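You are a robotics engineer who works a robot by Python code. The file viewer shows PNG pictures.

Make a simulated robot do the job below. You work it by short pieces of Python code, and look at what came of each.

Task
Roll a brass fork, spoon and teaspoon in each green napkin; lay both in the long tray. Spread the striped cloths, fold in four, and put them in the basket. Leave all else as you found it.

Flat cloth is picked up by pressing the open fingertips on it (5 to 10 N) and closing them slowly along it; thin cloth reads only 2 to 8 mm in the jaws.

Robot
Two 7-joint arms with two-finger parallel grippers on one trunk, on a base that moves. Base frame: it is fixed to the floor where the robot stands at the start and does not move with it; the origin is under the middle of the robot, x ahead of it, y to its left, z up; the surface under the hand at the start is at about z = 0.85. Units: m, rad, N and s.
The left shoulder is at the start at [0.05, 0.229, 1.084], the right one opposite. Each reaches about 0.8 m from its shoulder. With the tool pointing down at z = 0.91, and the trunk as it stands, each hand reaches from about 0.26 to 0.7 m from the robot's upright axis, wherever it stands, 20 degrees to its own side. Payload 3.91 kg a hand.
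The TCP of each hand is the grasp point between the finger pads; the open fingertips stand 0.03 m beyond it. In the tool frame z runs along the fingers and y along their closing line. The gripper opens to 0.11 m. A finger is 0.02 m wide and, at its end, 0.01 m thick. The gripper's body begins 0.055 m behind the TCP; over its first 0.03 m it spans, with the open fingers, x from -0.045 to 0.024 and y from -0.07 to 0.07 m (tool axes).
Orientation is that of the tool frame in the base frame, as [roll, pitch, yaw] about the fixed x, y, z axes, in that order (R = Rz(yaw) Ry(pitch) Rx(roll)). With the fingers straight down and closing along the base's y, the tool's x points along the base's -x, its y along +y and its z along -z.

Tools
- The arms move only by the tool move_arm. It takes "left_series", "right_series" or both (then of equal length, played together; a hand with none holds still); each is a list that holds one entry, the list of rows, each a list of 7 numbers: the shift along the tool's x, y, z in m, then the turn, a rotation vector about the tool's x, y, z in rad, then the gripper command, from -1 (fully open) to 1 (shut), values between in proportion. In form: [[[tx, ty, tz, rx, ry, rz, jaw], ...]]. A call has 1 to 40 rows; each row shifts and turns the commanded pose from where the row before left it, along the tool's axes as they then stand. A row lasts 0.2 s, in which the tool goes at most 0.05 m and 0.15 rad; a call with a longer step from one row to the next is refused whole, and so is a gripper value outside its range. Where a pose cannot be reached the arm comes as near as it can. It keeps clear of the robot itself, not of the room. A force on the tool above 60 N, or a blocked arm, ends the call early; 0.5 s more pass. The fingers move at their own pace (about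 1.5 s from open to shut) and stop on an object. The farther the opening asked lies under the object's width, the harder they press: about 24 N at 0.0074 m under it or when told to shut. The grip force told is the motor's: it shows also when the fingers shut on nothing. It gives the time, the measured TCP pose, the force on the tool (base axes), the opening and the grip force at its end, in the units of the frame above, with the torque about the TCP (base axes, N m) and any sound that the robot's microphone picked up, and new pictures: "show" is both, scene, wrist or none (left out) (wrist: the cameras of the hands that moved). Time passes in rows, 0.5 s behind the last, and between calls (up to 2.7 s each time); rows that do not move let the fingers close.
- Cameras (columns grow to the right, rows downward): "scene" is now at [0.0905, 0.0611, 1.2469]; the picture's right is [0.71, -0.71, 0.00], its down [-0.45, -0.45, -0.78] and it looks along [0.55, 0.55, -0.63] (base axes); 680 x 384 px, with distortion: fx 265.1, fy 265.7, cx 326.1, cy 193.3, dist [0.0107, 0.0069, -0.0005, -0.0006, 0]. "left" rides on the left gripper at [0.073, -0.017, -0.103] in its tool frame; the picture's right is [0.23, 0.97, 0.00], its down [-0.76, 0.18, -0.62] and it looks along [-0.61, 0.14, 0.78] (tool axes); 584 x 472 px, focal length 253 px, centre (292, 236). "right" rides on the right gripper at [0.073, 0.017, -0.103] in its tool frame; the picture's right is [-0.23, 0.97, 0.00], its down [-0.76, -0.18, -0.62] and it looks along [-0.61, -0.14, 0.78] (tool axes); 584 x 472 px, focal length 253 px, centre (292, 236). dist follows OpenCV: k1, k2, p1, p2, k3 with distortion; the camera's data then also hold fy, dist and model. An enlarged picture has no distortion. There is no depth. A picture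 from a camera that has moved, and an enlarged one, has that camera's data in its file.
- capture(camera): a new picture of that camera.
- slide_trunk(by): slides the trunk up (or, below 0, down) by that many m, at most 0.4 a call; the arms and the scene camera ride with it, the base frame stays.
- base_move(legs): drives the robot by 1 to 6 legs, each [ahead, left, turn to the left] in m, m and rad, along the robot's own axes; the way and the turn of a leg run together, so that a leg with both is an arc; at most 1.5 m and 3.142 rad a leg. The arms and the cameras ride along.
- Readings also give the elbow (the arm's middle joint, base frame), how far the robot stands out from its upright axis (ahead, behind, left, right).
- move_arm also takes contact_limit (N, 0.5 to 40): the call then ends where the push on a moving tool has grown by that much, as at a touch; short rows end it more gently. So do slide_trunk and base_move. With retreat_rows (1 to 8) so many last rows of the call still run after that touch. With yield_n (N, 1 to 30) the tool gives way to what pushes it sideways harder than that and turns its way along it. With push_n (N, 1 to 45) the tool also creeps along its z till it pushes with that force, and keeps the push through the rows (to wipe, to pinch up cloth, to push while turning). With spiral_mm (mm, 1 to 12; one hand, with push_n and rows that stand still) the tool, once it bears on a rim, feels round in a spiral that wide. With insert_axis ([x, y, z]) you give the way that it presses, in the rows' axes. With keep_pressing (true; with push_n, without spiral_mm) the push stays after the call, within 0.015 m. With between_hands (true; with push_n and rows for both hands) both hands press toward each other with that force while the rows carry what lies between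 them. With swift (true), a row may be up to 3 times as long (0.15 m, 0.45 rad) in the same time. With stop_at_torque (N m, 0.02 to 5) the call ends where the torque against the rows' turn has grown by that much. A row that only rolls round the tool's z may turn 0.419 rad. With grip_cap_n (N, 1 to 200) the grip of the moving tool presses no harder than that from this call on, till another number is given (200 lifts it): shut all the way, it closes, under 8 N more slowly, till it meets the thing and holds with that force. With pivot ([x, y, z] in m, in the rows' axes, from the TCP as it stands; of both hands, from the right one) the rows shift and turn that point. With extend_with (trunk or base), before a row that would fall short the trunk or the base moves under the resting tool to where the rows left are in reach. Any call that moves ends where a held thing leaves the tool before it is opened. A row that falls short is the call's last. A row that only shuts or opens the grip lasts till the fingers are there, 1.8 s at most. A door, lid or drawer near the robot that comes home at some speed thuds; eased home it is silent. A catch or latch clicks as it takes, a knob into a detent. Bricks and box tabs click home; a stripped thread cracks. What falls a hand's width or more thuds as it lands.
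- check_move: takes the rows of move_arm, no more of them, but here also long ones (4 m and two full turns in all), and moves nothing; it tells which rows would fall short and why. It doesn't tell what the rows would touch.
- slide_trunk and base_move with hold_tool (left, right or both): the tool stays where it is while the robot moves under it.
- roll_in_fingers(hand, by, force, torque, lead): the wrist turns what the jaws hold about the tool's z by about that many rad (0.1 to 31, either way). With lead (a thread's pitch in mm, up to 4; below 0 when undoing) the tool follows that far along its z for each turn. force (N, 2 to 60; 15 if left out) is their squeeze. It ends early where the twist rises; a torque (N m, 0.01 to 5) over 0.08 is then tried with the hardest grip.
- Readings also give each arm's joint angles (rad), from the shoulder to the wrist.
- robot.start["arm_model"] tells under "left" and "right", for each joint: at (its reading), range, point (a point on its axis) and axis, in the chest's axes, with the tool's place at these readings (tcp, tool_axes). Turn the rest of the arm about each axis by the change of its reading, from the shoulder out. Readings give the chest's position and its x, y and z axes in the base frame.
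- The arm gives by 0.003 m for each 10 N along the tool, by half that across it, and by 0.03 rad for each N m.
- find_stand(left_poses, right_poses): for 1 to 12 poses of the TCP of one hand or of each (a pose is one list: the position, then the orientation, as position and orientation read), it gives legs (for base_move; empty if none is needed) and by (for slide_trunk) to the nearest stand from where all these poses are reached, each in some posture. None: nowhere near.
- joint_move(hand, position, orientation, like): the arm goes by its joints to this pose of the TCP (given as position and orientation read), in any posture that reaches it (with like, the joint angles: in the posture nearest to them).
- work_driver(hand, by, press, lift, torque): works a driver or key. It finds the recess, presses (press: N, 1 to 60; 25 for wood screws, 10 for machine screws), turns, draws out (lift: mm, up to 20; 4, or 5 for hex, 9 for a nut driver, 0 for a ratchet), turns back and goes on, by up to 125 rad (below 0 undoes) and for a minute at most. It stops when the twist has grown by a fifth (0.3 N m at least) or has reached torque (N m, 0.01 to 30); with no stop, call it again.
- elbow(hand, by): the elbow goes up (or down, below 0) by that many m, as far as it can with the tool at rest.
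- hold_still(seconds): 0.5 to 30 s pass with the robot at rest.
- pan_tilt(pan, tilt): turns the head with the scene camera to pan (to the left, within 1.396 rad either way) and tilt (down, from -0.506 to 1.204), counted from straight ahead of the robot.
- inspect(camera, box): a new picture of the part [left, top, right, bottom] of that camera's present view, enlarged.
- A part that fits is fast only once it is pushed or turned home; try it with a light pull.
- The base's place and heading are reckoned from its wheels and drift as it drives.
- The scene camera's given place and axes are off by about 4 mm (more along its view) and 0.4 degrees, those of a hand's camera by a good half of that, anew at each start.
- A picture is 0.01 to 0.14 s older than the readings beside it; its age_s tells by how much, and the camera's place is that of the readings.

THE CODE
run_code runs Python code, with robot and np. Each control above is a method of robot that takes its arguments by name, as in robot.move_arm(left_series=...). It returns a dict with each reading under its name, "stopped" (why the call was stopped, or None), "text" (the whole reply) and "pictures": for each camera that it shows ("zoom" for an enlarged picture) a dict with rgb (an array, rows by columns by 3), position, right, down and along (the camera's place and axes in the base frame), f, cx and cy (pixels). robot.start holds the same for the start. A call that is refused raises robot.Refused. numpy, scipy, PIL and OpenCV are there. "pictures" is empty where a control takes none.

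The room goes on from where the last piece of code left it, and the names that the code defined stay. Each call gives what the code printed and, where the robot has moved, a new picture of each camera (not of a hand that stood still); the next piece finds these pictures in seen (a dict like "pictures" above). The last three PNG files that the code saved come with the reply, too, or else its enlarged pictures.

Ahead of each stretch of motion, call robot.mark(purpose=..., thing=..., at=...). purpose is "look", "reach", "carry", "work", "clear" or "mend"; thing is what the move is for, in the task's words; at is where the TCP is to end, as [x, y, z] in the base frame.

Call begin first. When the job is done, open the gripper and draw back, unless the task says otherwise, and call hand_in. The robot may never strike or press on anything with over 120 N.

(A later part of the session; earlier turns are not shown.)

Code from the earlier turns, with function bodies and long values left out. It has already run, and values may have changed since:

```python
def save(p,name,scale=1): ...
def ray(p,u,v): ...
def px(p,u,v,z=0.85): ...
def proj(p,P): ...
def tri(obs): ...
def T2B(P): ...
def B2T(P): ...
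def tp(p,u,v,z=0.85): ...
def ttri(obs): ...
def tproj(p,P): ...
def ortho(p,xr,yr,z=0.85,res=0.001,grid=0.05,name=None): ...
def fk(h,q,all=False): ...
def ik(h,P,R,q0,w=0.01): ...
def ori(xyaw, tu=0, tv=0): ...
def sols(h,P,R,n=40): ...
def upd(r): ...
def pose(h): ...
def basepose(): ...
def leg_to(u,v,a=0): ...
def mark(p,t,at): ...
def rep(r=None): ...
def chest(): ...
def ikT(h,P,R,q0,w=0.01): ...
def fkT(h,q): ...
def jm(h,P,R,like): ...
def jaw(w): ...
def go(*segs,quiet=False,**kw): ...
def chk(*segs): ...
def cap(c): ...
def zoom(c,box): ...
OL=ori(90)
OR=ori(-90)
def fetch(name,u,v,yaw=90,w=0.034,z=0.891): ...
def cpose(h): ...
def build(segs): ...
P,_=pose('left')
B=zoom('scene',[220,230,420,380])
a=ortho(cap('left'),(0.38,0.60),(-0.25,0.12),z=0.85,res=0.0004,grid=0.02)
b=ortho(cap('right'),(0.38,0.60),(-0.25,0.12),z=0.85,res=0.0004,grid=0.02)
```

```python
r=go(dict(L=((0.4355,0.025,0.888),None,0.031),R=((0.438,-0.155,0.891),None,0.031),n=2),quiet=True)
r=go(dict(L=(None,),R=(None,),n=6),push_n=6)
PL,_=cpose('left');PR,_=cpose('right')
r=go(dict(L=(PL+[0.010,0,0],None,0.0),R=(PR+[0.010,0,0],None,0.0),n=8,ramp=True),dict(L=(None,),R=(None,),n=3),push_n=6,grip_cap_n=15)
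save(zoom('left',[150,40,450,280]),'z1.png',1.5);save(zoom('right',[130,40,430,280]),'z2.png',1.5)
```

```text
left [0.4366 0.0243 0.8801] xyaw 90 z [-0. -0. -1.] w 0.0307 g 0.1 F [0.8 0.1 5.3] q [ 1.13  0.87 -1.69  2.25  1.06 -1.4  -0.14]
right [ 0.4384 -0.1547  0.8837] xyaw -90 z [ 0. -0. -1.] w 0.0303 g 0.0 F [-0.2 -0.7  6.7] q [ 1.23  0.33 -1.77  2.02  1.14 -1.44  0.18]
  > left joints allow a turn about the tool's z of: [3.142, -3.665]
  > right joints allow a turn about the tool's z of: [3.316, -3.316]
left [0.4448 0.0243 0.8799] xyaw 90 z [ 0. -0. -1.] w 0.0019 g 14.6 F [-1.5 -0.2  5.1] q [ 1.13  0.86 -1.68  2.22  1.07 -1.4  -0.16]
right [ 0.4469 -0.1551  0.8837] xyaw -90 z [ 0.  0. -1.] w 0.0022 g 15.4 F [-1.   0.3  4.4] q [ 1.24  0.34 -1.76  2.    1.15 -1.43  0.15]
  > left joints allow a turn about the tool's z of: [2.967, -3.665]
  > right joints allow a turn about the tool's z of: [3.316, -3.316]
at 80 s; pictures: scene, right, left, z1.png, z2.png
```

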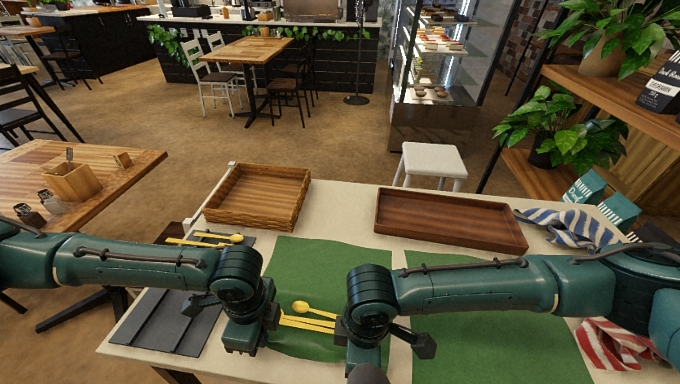

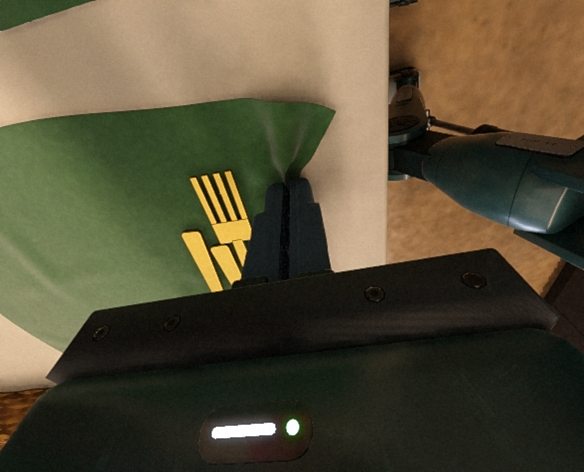

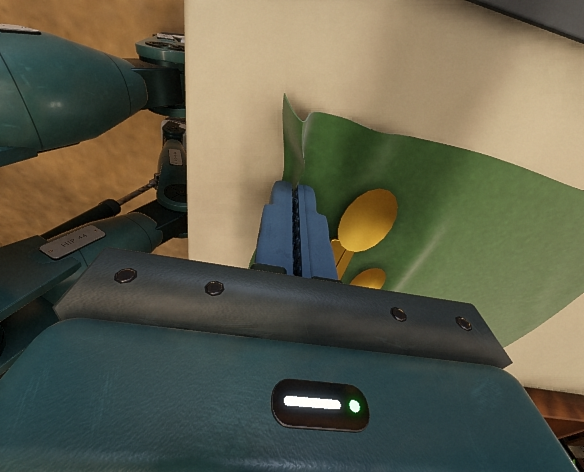

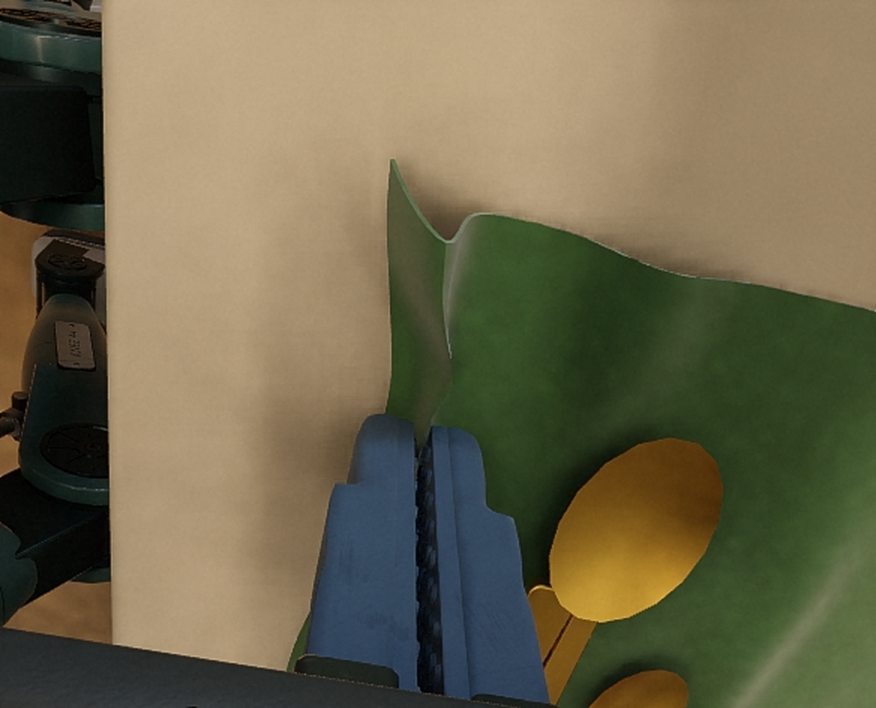

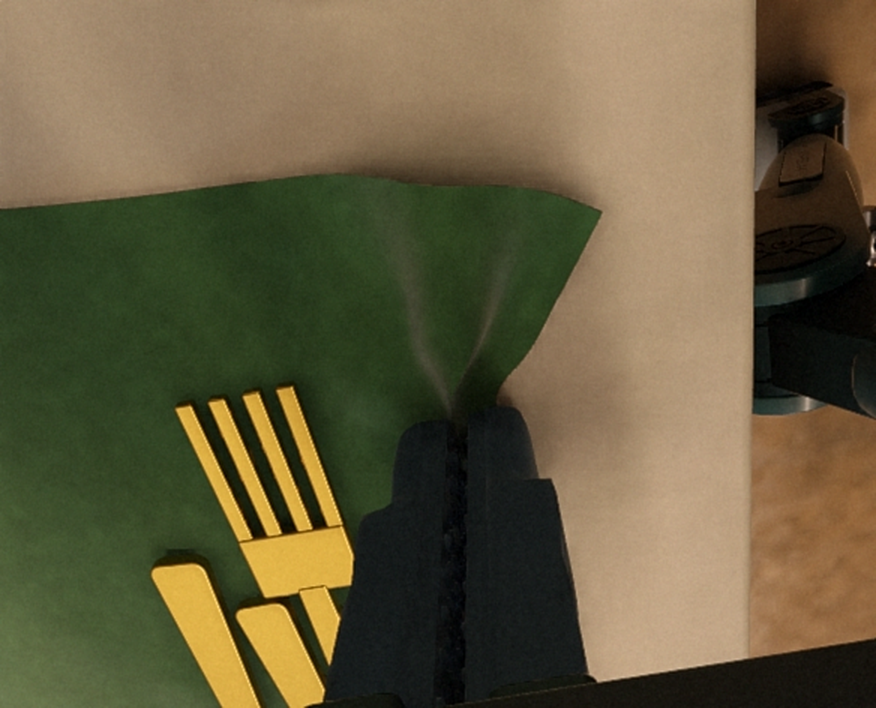

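```python
DR=np.array([0.006,0,0.004])   # what the right arm reads more than the left at one true spot
def tip(t,R): return np.array(t,float)-0.03*R[:,2]
def both(u,z,vl,vr,tu=0,w=None,**k):
    Rl,Rr=ori(90,tu),ori(-90,tu)
    return dict(L=(tip((u,vl,z),Rl),Rl,w),R=(tip((u,vr,z),Rr)+DR,Rr,w),**k)
mark('work','green napkin, near edge',[0.52,0.025,0.90])
vl,vr=0.024,-0.154
r=go(both(0.452,0.868,vl,vr,-3,n=2),both(0.472,0.879,vl,vr,-12,n=2),both(0.495,0.878,vl,vr,-22,n=2),both(0.512,0.872,vl,vr,-30,n=2))
save(zoom('left',[150,40,450,280]),'z1.png',1.5);save(zoom('right',[130,40,430,280]),'z2.png',1.5);save(zoom('scene',[220,230,420,380]),'z3.png',1.5)
```

```text
left [0.5273 0.0241 0.8977] xyaw 90 z [-0.5   0.   -0.87] w 0.0019 g 14.5 F [-0.6  0.3 -0.1] q [ 1.21  0.6  -1.56  1.53  1.7  -1.68 -0.65]
right [ 0.5336 -0.154   0.9013] xyaw -90 z [-0.5  -0.01 -0.87] w 0.0022 g 13.9 F [-0.2 -0.   0.3] q [ 1.23  0.2  -1.57  1.29  1.73 -1.66 -0.48]
  > left joints allow a turn about the tool's z of: [2.269, -3.665]
  > right joints allow a turn about the tool's z of: [3.491, -2.443]
at 82 s; pictures: scene, right, left, z1.png, z2.png, z3.png
```

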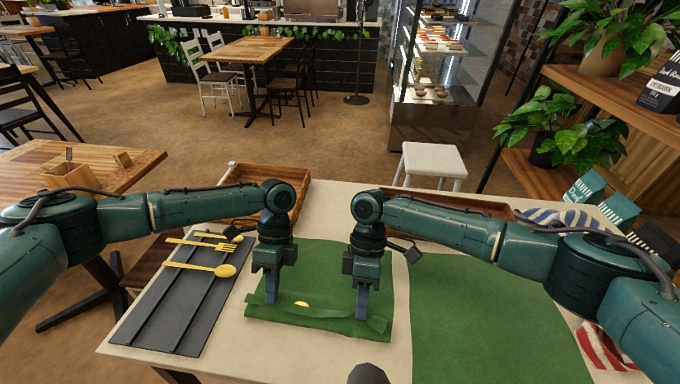

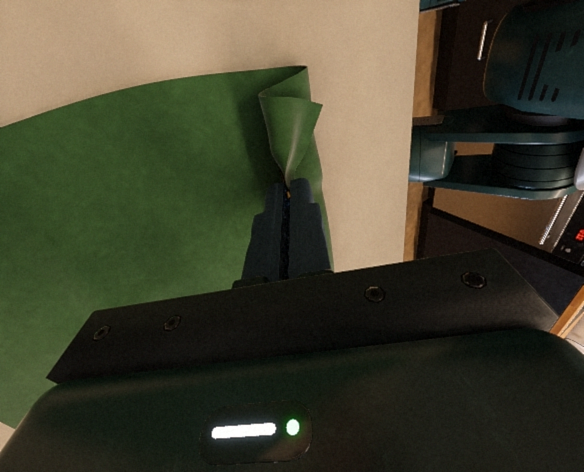

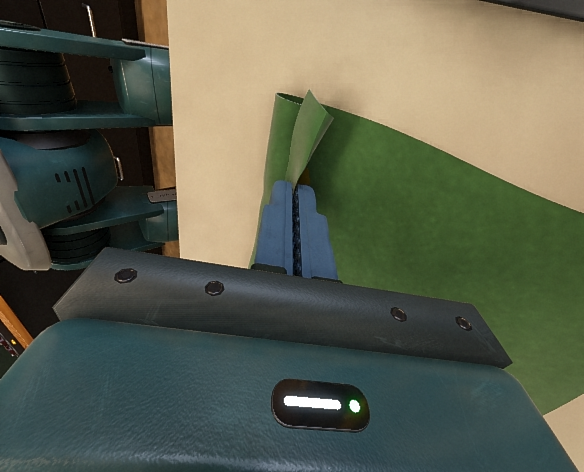

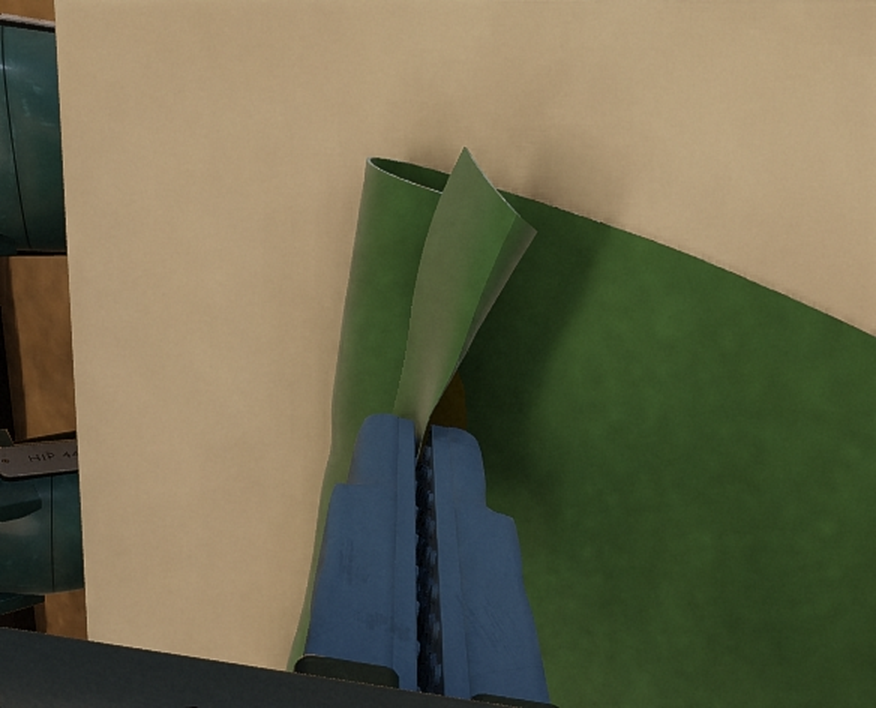

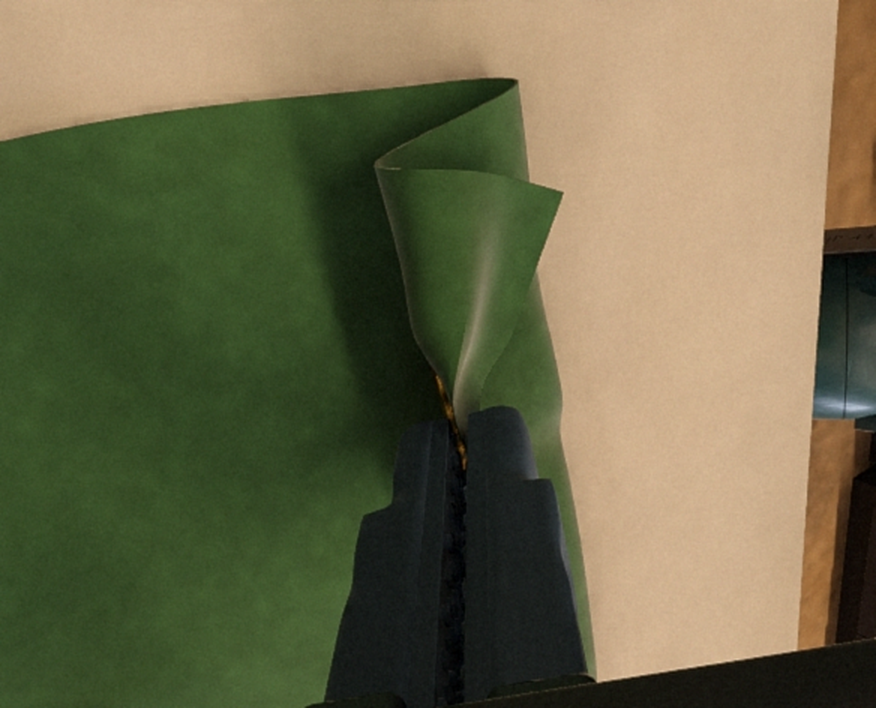

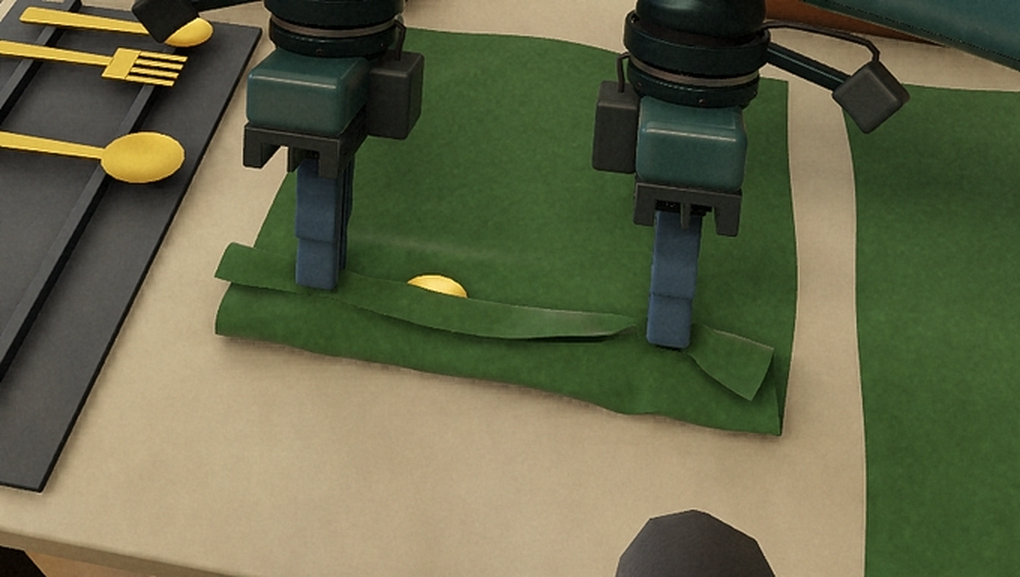

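```python
r=go(both(0.522,0.870,vl,vr,-35,n=2),both(0.522,0.874,vl,vr,-35,w=0.022,n=4))
save(zoom('left',[150,40,450,280]),'z1.png',1.5);save(zoom('right',[130,40,430,280]),'z2.png',1.5);save(zoom('scene',[220,230,420,380]),'z3.png',1.5)
```

```text
left [0.5388 0.0239 0.8984] xyaw 90 z [-0.57 -0.   -0.82] w 0.0218 g 0.1 F [-0.9  0.2 -0.3] q [ 1.21  0.55 -1.55  1.39  1.75 -1.75 -0.71]
right [ 0.5453 -0.1536  0.9024] xyaw -90 z [-0.57 -0.   -0.82] w 0.0222 g 0.0 F [ 0.1 -0.1  0. ] q [ 1.22  0.15 -1.56  1.13  1.78 -1.73 -0.56]
  > left joints allow a turn about the tool's z of: [2.269, -4.014]
  > right joints allow a turn about the tool's z of: [3.665, -2.443]
at 84 s; pictures: scene, right, left, z1.png, z2.png, z3.png
```

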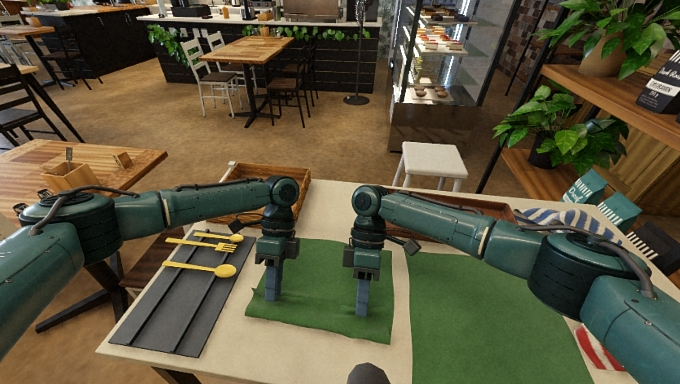

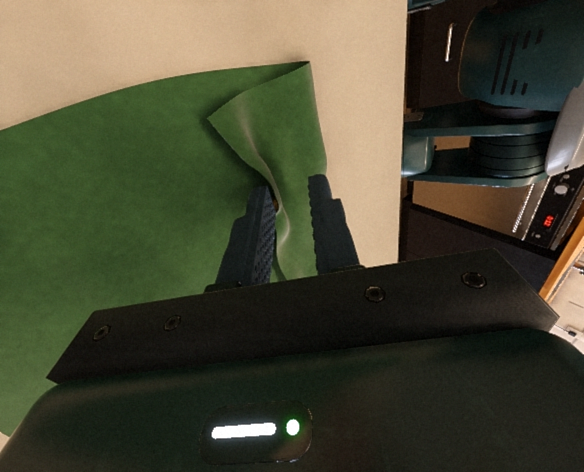

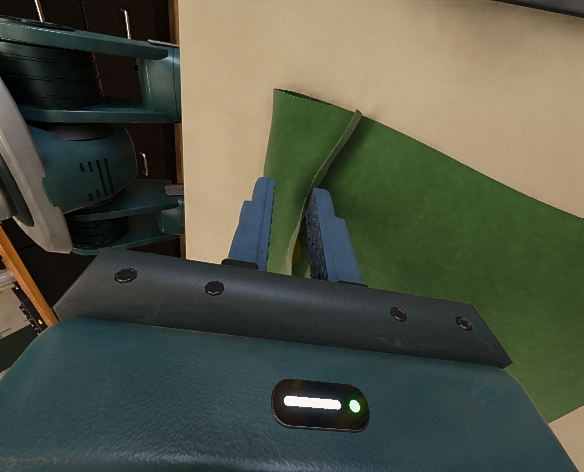

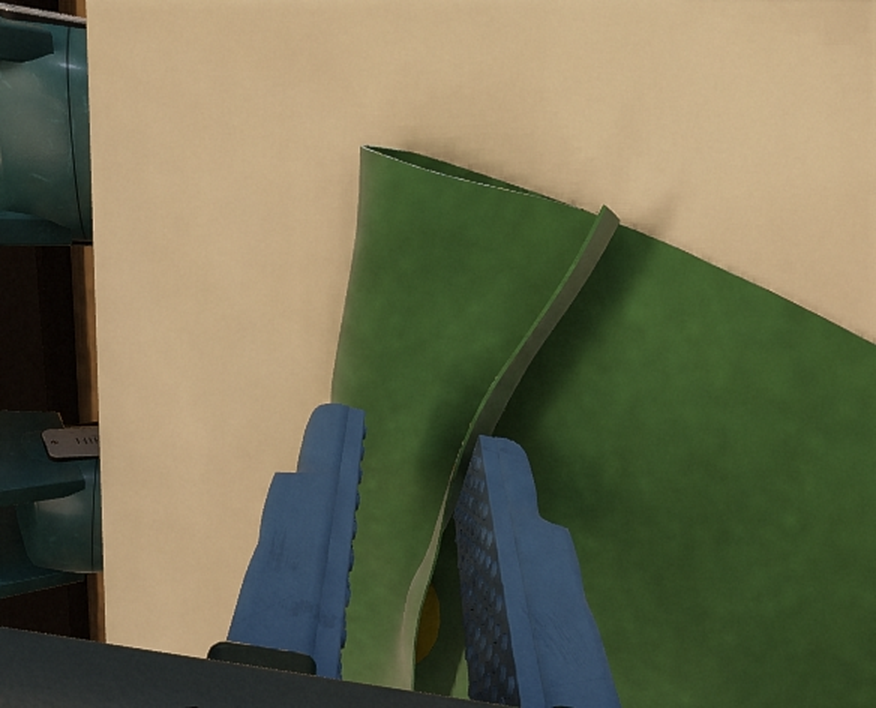

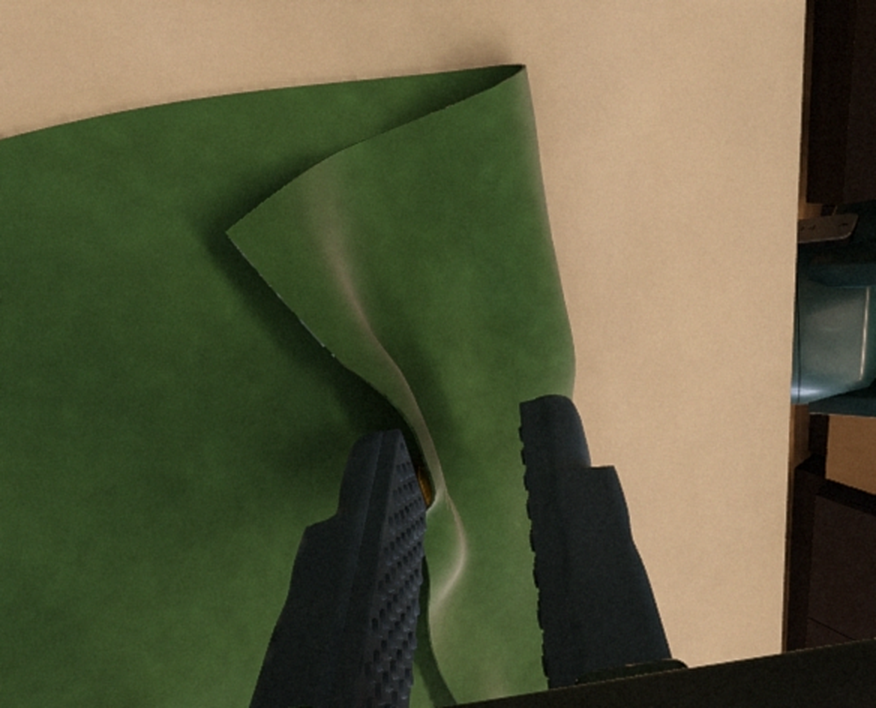

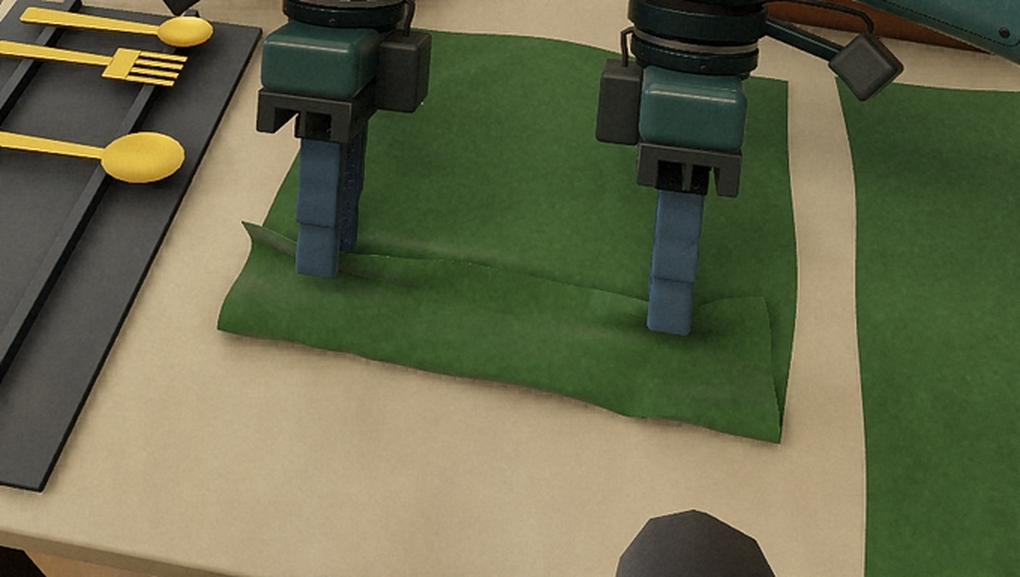

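```python
mark('reach','green napkin, far edge',[0.697,0.008,0.88])
r=go(both(0.552,0.875,vl,vr,-30,n=3),both(0.60,0.89,0.016,-0.15,-18,w=0.031,n=2),both(0.68,0.885,0.008,-0.147,-3,n=3),both(0.697,0.87,0.008,-0.147,0,n=2))
a=ortho(cap('left'),(0.55,0.77),(-0.25,0.12),z=0.85,res=0.0004,grid=0.02);b=ortho(cap('right'),(0.55,0.77),(-0.25,0.12),z=0.854,res=0.0004,grid=0.02)
save(np.vstack([a,b]),'z1.png')
B=zoom('scene',[220,230,420,380]);save(B,'z3.png',1.5);ortho(B,(0.42,0.64),(-0.25,0.12),z=0.856,res=0.0004,grid=0.02,name='z2.png');
```

```text
left [0.6974 0.008  0.9   ] xyaw 90 z [-0.    0.01 -1.  ] w 0.0311 g 0.1 F [-0.5 -0.   0. ] q [ 1.31  0.4  -1.57  1.16  1.39 -1.39 -0.81]
right [ 0.7032 -0.1471  0.9039] xyaw -90 z [-0.  0. -1.] w 0.0311 g 0.1 F [-0.2 -0.   0.2] q [ 1.34  0.03 -1.61  0.85  1.42 -1.39 -0.72]
  > left joints allow a turn about the tool's z of: [2.094, -3.84]
  > right joints allow a turn about the tool's z of: [3.665, -2.269]
at 86 s; pictures: scene, right, left, z1.png, z3.png, z2.png
```

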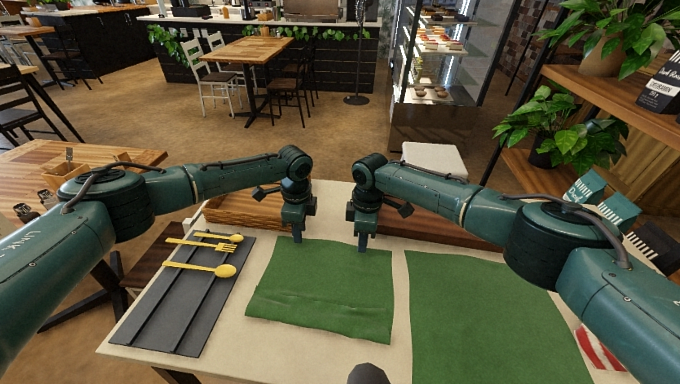

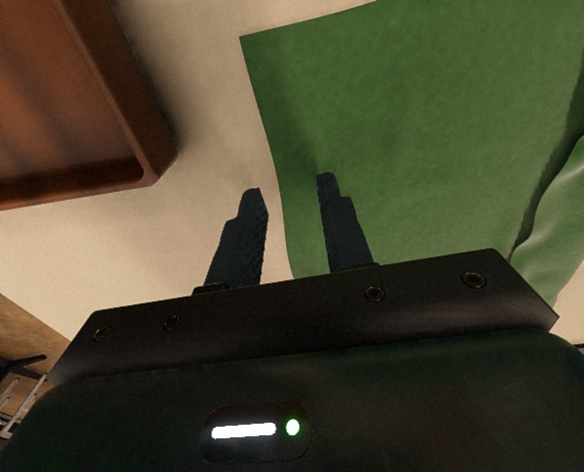

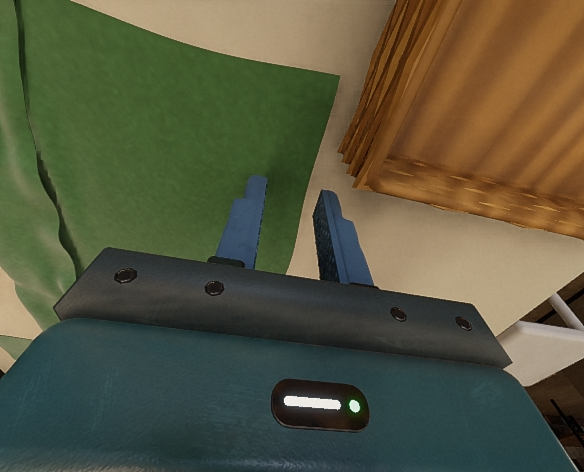

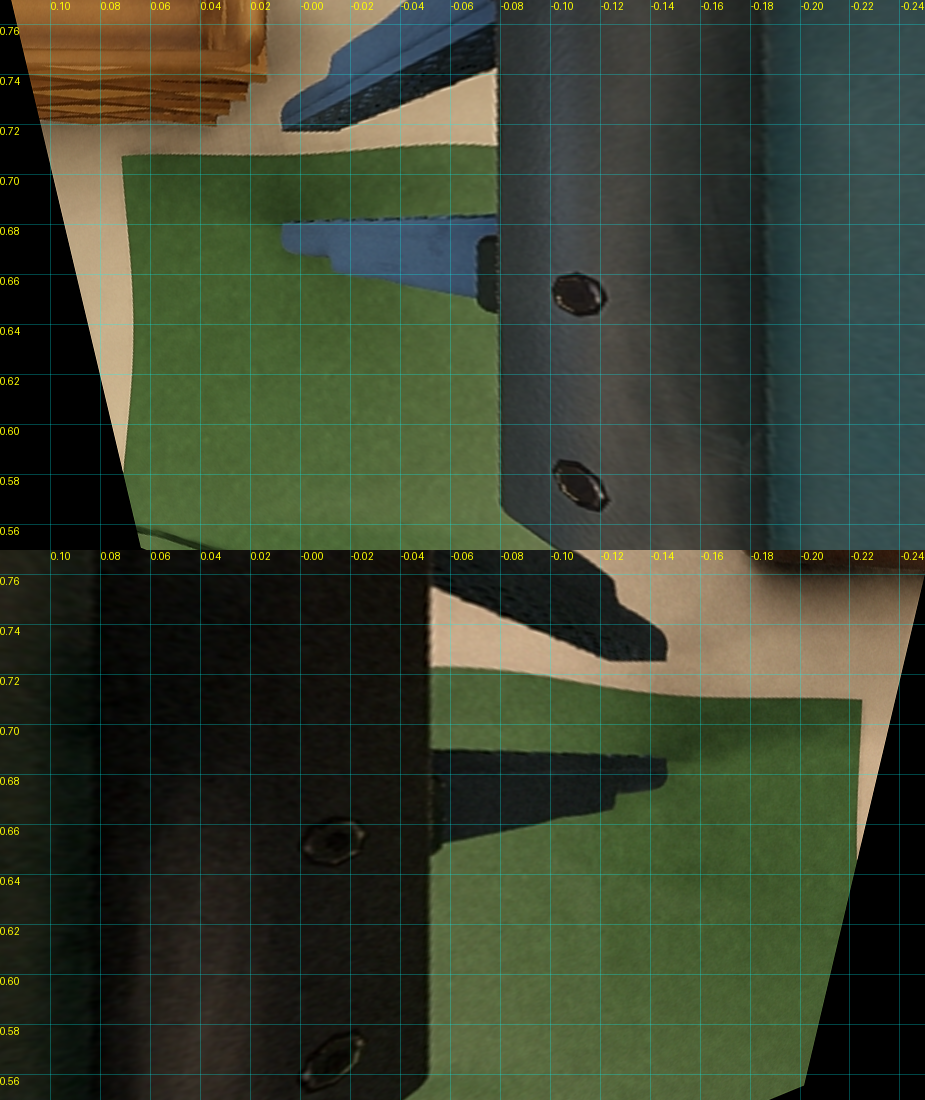

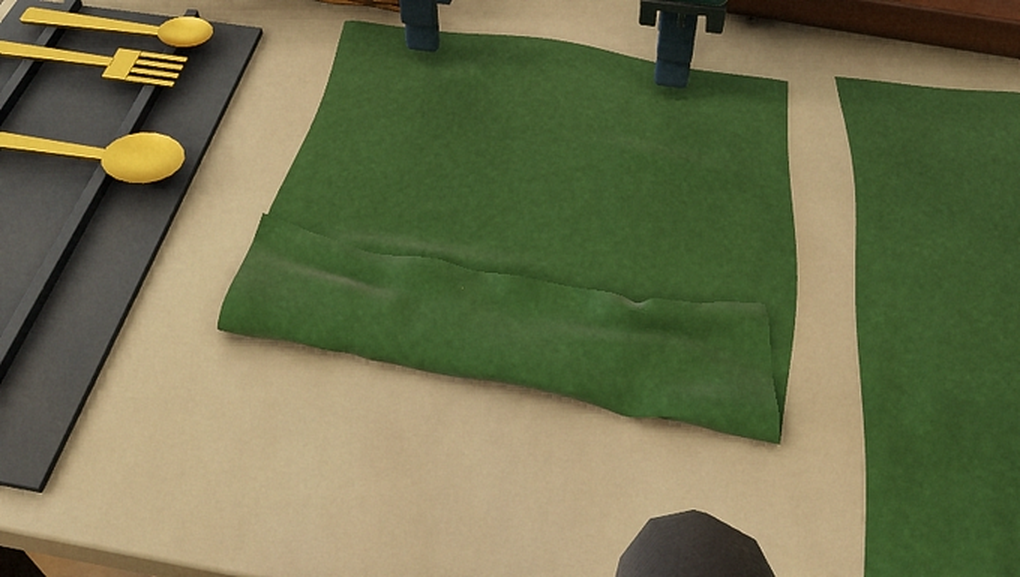

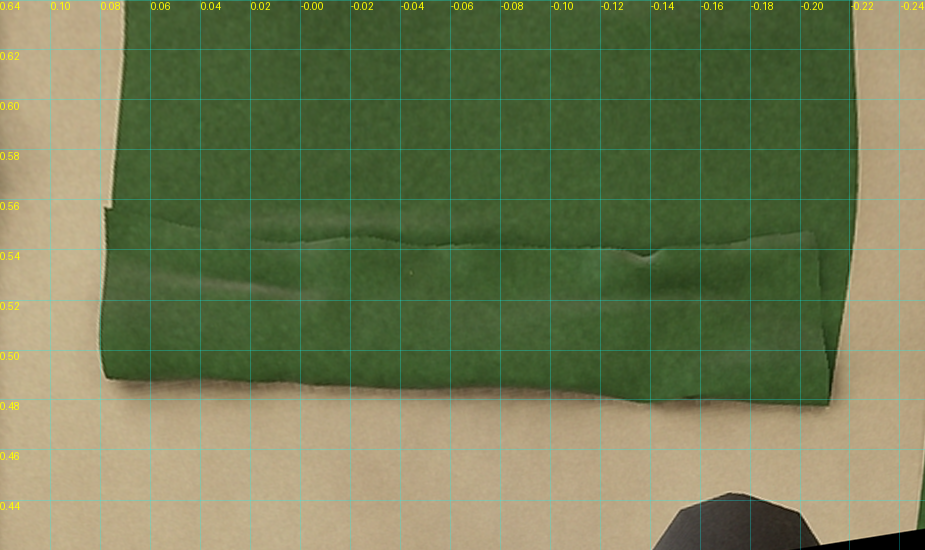

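```python
def pinch(PL,PR,dL=(0,0,0),dR=(0,0,0),push=6,n=7,cap=15):
    s=lambda a,b,**k:{**({'L':a} if PL is not None else {}),**({'R':b} if PR is not None else {}),**k}
    go(s((PL,),(PR,),n=2),quiet=True)
    go(s((None,),(None,),n=4),push_n=push,quiet=True)
    a,_=cpose('left');b,_=cpose('right')
    return go(s((a+dL,None,0.0),(b+dR,None,0.0),n=n,ramp=True),s((None,),(None,),n=2),push_n=push,grip_cap_n=cap)
r=pinch((0.689,0.008,0.884),(0.693,-0.147,0.888),(-0.006,0,0),(-0.006,0,0))
mark('work','green napkin, far edge',[0.40,0.008,0.905])
vl,vr=0.008,-0.147
r=go(both(0.672,0.875,vl,vr,n=2))
save(zoom('scene',[220,210,420,380]),'z3.png',1.5)
```

```text
left [0.6831 0.0073 0.8775] xyaw 90 z [ 0.  0. -1.] w 0.0019 g 14.7 F [-0.9  0.   7.1] q [ 1.27  0.42 -1.58  1.2   1.36 -1.35 -0.78]
right [ 0.6872 -0.1465  0.8852] xyaw -90 z [ 0.  0. -1.] w 0.0019 g 14.8 F [1.4 0.3 4.5] q [ 1.32  0.06 -1.65  0.93  1.42 -1.34 -0.66]
  > left joints allow a turn about the tool's z of: [2.094, -3.84]
  > right joints allow a turn about the tool's z of: [3.665, -2.269]
left [0.6709 0.0084 0.9036] xyaw 90 z [-0.    0.01 -1.  ] w 0.0019 g 14.9 F [-0.1 -1.5 -0.2] q [ 1.3   0.48 -1.56  1.32  1.36 -1.41 -0.72]
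right [ 0.677  -0.1476  0.9068] xyaw -90 z [-0.  0. -1.] w 0.0019 g 14.6 F [ 0.4  1.1 -0.4] q [ 1.35  0.11 -1.63  1.05  1.42 -1.39 -0.6 ]
  > left joints allow a turn about the tool's z of: [2.269, -3.84]
  > right joints allow a turn about the tool's z of: [3.665, -2.269]
at 93 s; pictures: scene, right, left, z3.png
```

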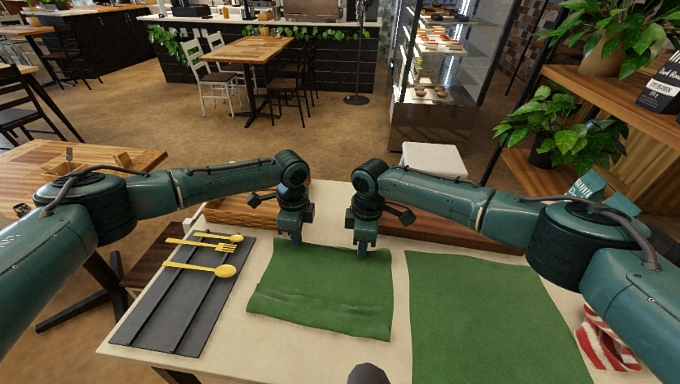

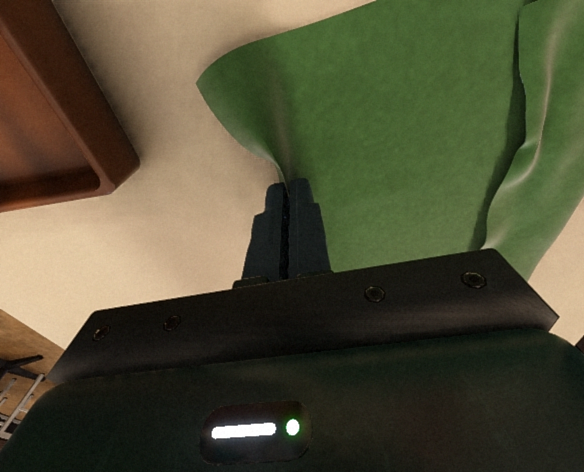

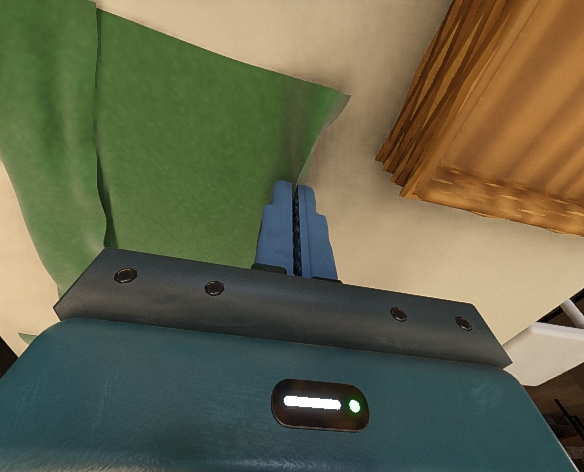

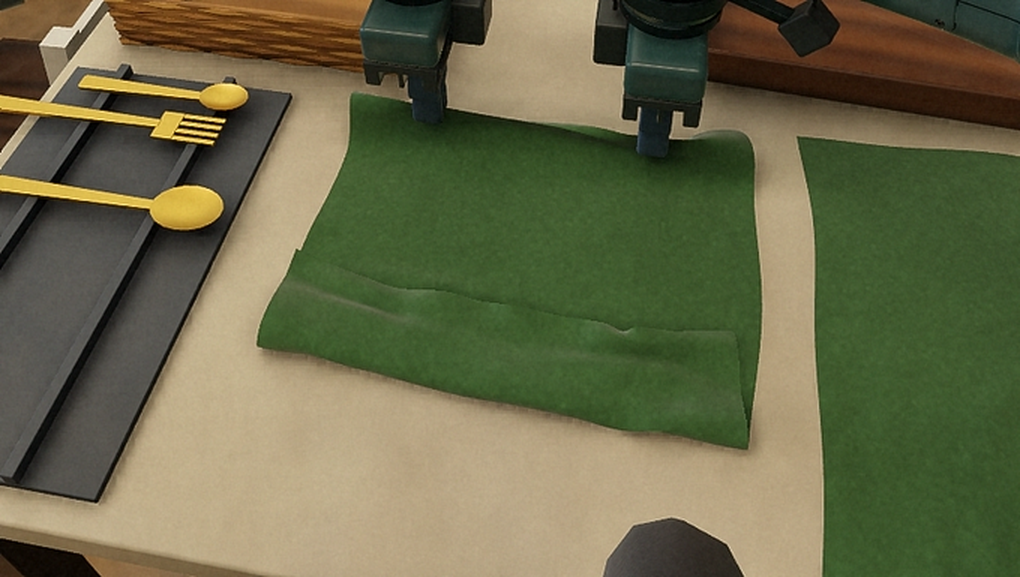

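```python
vl,vr=0.007,-0.146
r=go(*[both(u,z,vl,vr,t,n=2) for u,z,t in[(0.635,0.915,0),(0.585,0.952,2),(0.53,0.965,4),(0.48,0.953,6),(0.44,0.923,8),(0.413,0.888,10),(0.403,0.872,10)]])
save(zoom('left',[150,0,584,300]),'z1.png',1.5);save(zoom('right',[0,0,430,300]),'z2.png',1.5);save(zoom('scene',[220,230,420,380]),'z3.png',1.5)
```

```text
left [0.3986 0.0066 0.9014] xyaw 90 z [ 0.18 -0.   -0.98] w 0.0019 g 14.4 F [-0.3 -0.3  0.1] q [ 1.13  0.82 -1.79  2.48  0.78 -1.51  0.15]
right [ 0.404  -0.1463  0.9044] xyaw -90 z [ 0.17 -0.   -0.99] w 0.0019 g 14.7 F [0.1 0.3 0.1] q [ 1.31  0.23 -1.87  2.19  1.   -1.52  0.47]
  > left joints allow a turn about the tool's z of: [3.665, -3.491]
  > right joints allow a turn about the tool's z of: [2.967, -3.84]
at 97 s; pictures: scene, right, left, z1.png, z2.png, z3.png
```

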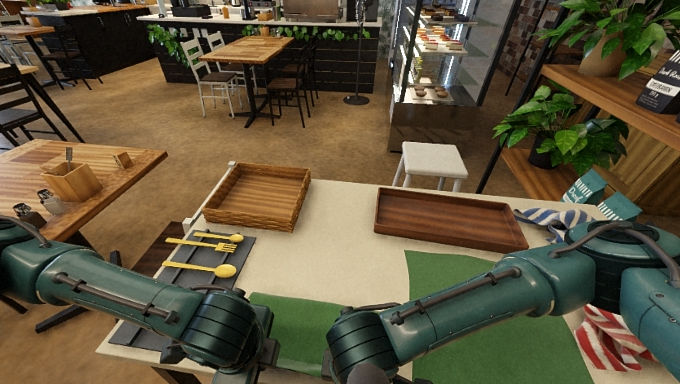

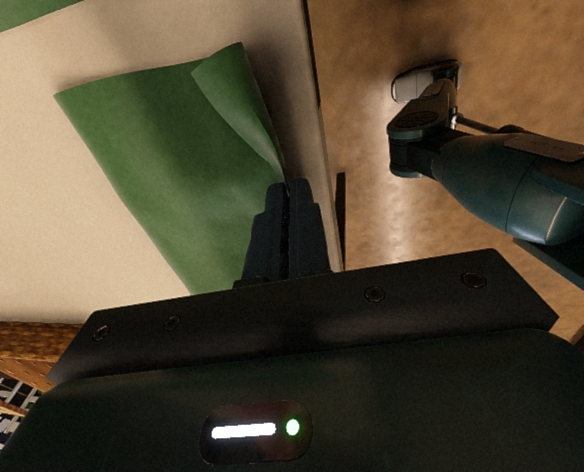

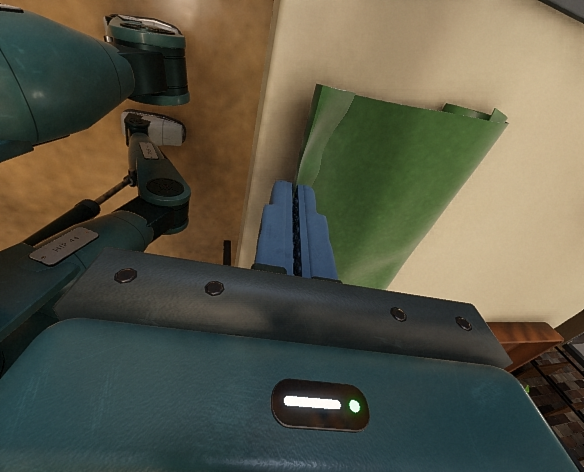

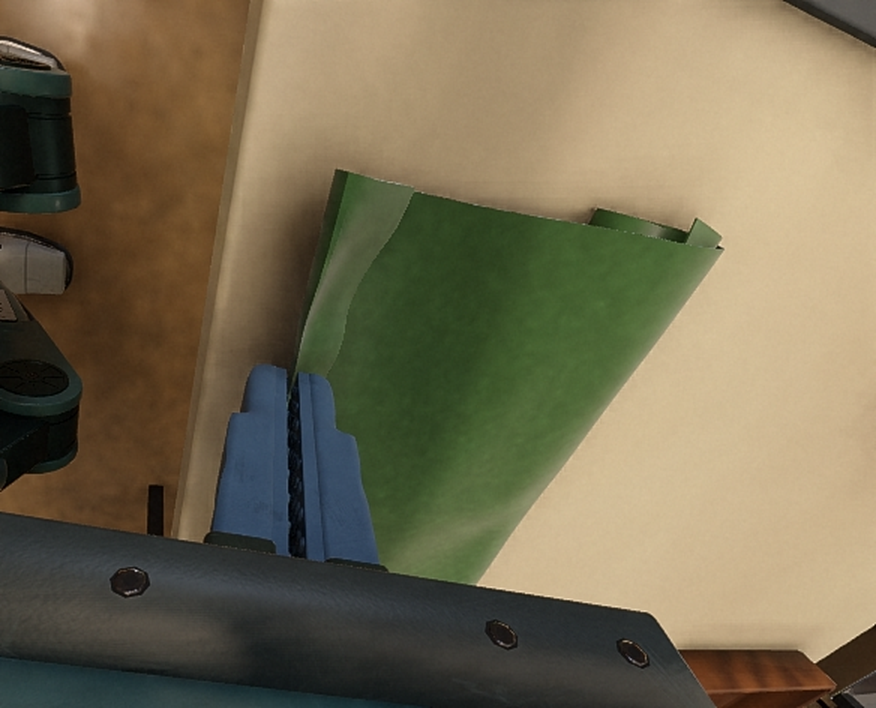

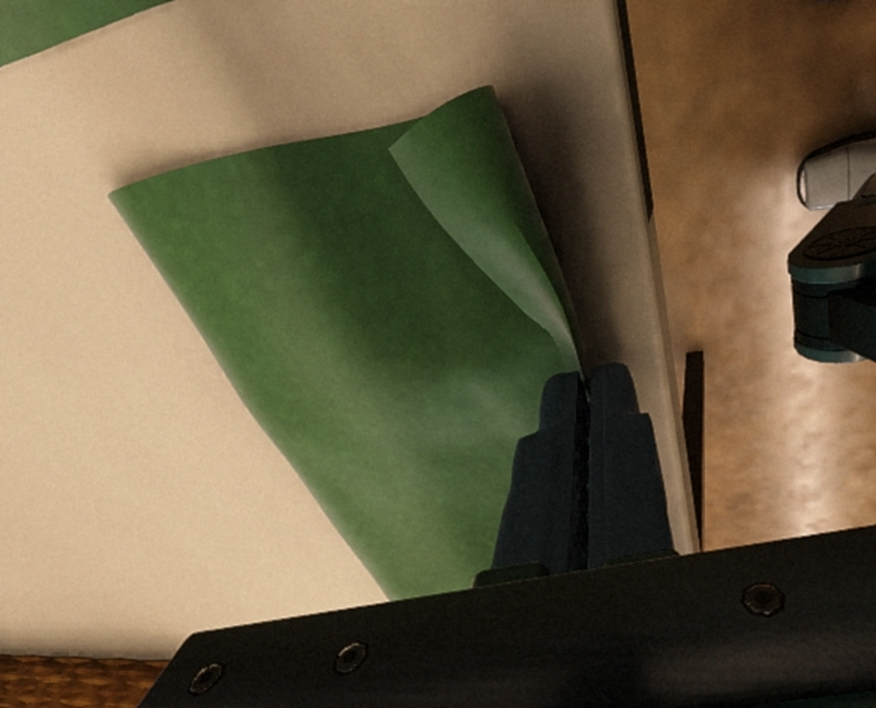

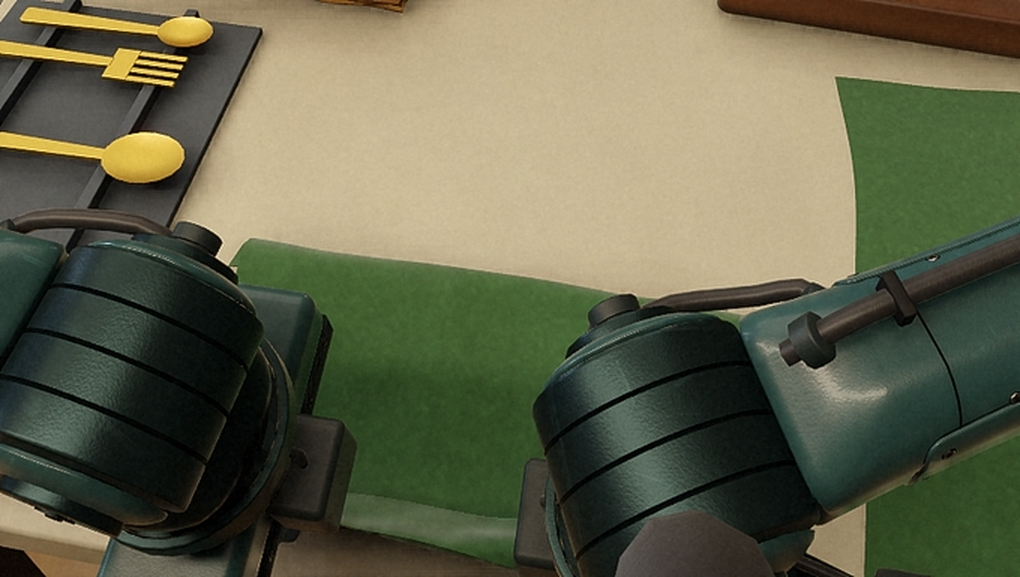

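```python
mark('clear','green napkin, far edge',[0.42,0.007,0.94])
r=go(both(0.399,0.872,vl,vr,6,w=0.03,n=4),both(0.388,0.885,vl,vr,0,n=2),both(0.40,0.915,vl,vr,0,w=0.06,n=2),quiet=True)
mark('reach','rolled napkin with cutlery',[0.505,0.0,0.88])
r=go(both(0.505,0.90,0.005,-0.135,-8,w=0.08,n=4))
a=ortho(cap('left'),(0.36,0.58),(-0.25,0.12),z=0.855,res=0.0004,grid=0.02);b=ortho(cap('right'),(0.36,0.58),(-0.25,0.12),z=0.859,res=0.0004,grid=0.02)
save(np.vstack([a,b]),'z1.png')
B=zoom('scene',[220,230,420,380]);save(B,'z3.png',1.5);ortho(B,(0.36,0.58),(-0.25,0.12),z=0.856,res=0.0004,grid=0.02,name='z2.png');
```

```text
left [0.5093 0.0051 0.9296] xyaw 90 z [-0.15 -0.01 -0.99] w 0.0799 g 0.1 F [-0.1  0.  -0.3] q [ 1.3   0.73 -1.6   1.96  1.44 -1.5  -0.34]
right [ 0.5143 -0.1339  0.9335] xyaw -90 z [-0.14  0.   -0.99] w 0.0799 g 0.2 F [-0.2 -0.  -0.3] q [ 1.35  0.26 -1.64  1.7   1.48 -1.49 -0.12]
  > left joints allow a turn about the tool's z of: [2.618, -3.316]
  > right joints allow a turn about the tool's z of: [3.142, -2.793]
at 100 s; pictures: scene, right, left, z1.png, z3.png, z2.png
```

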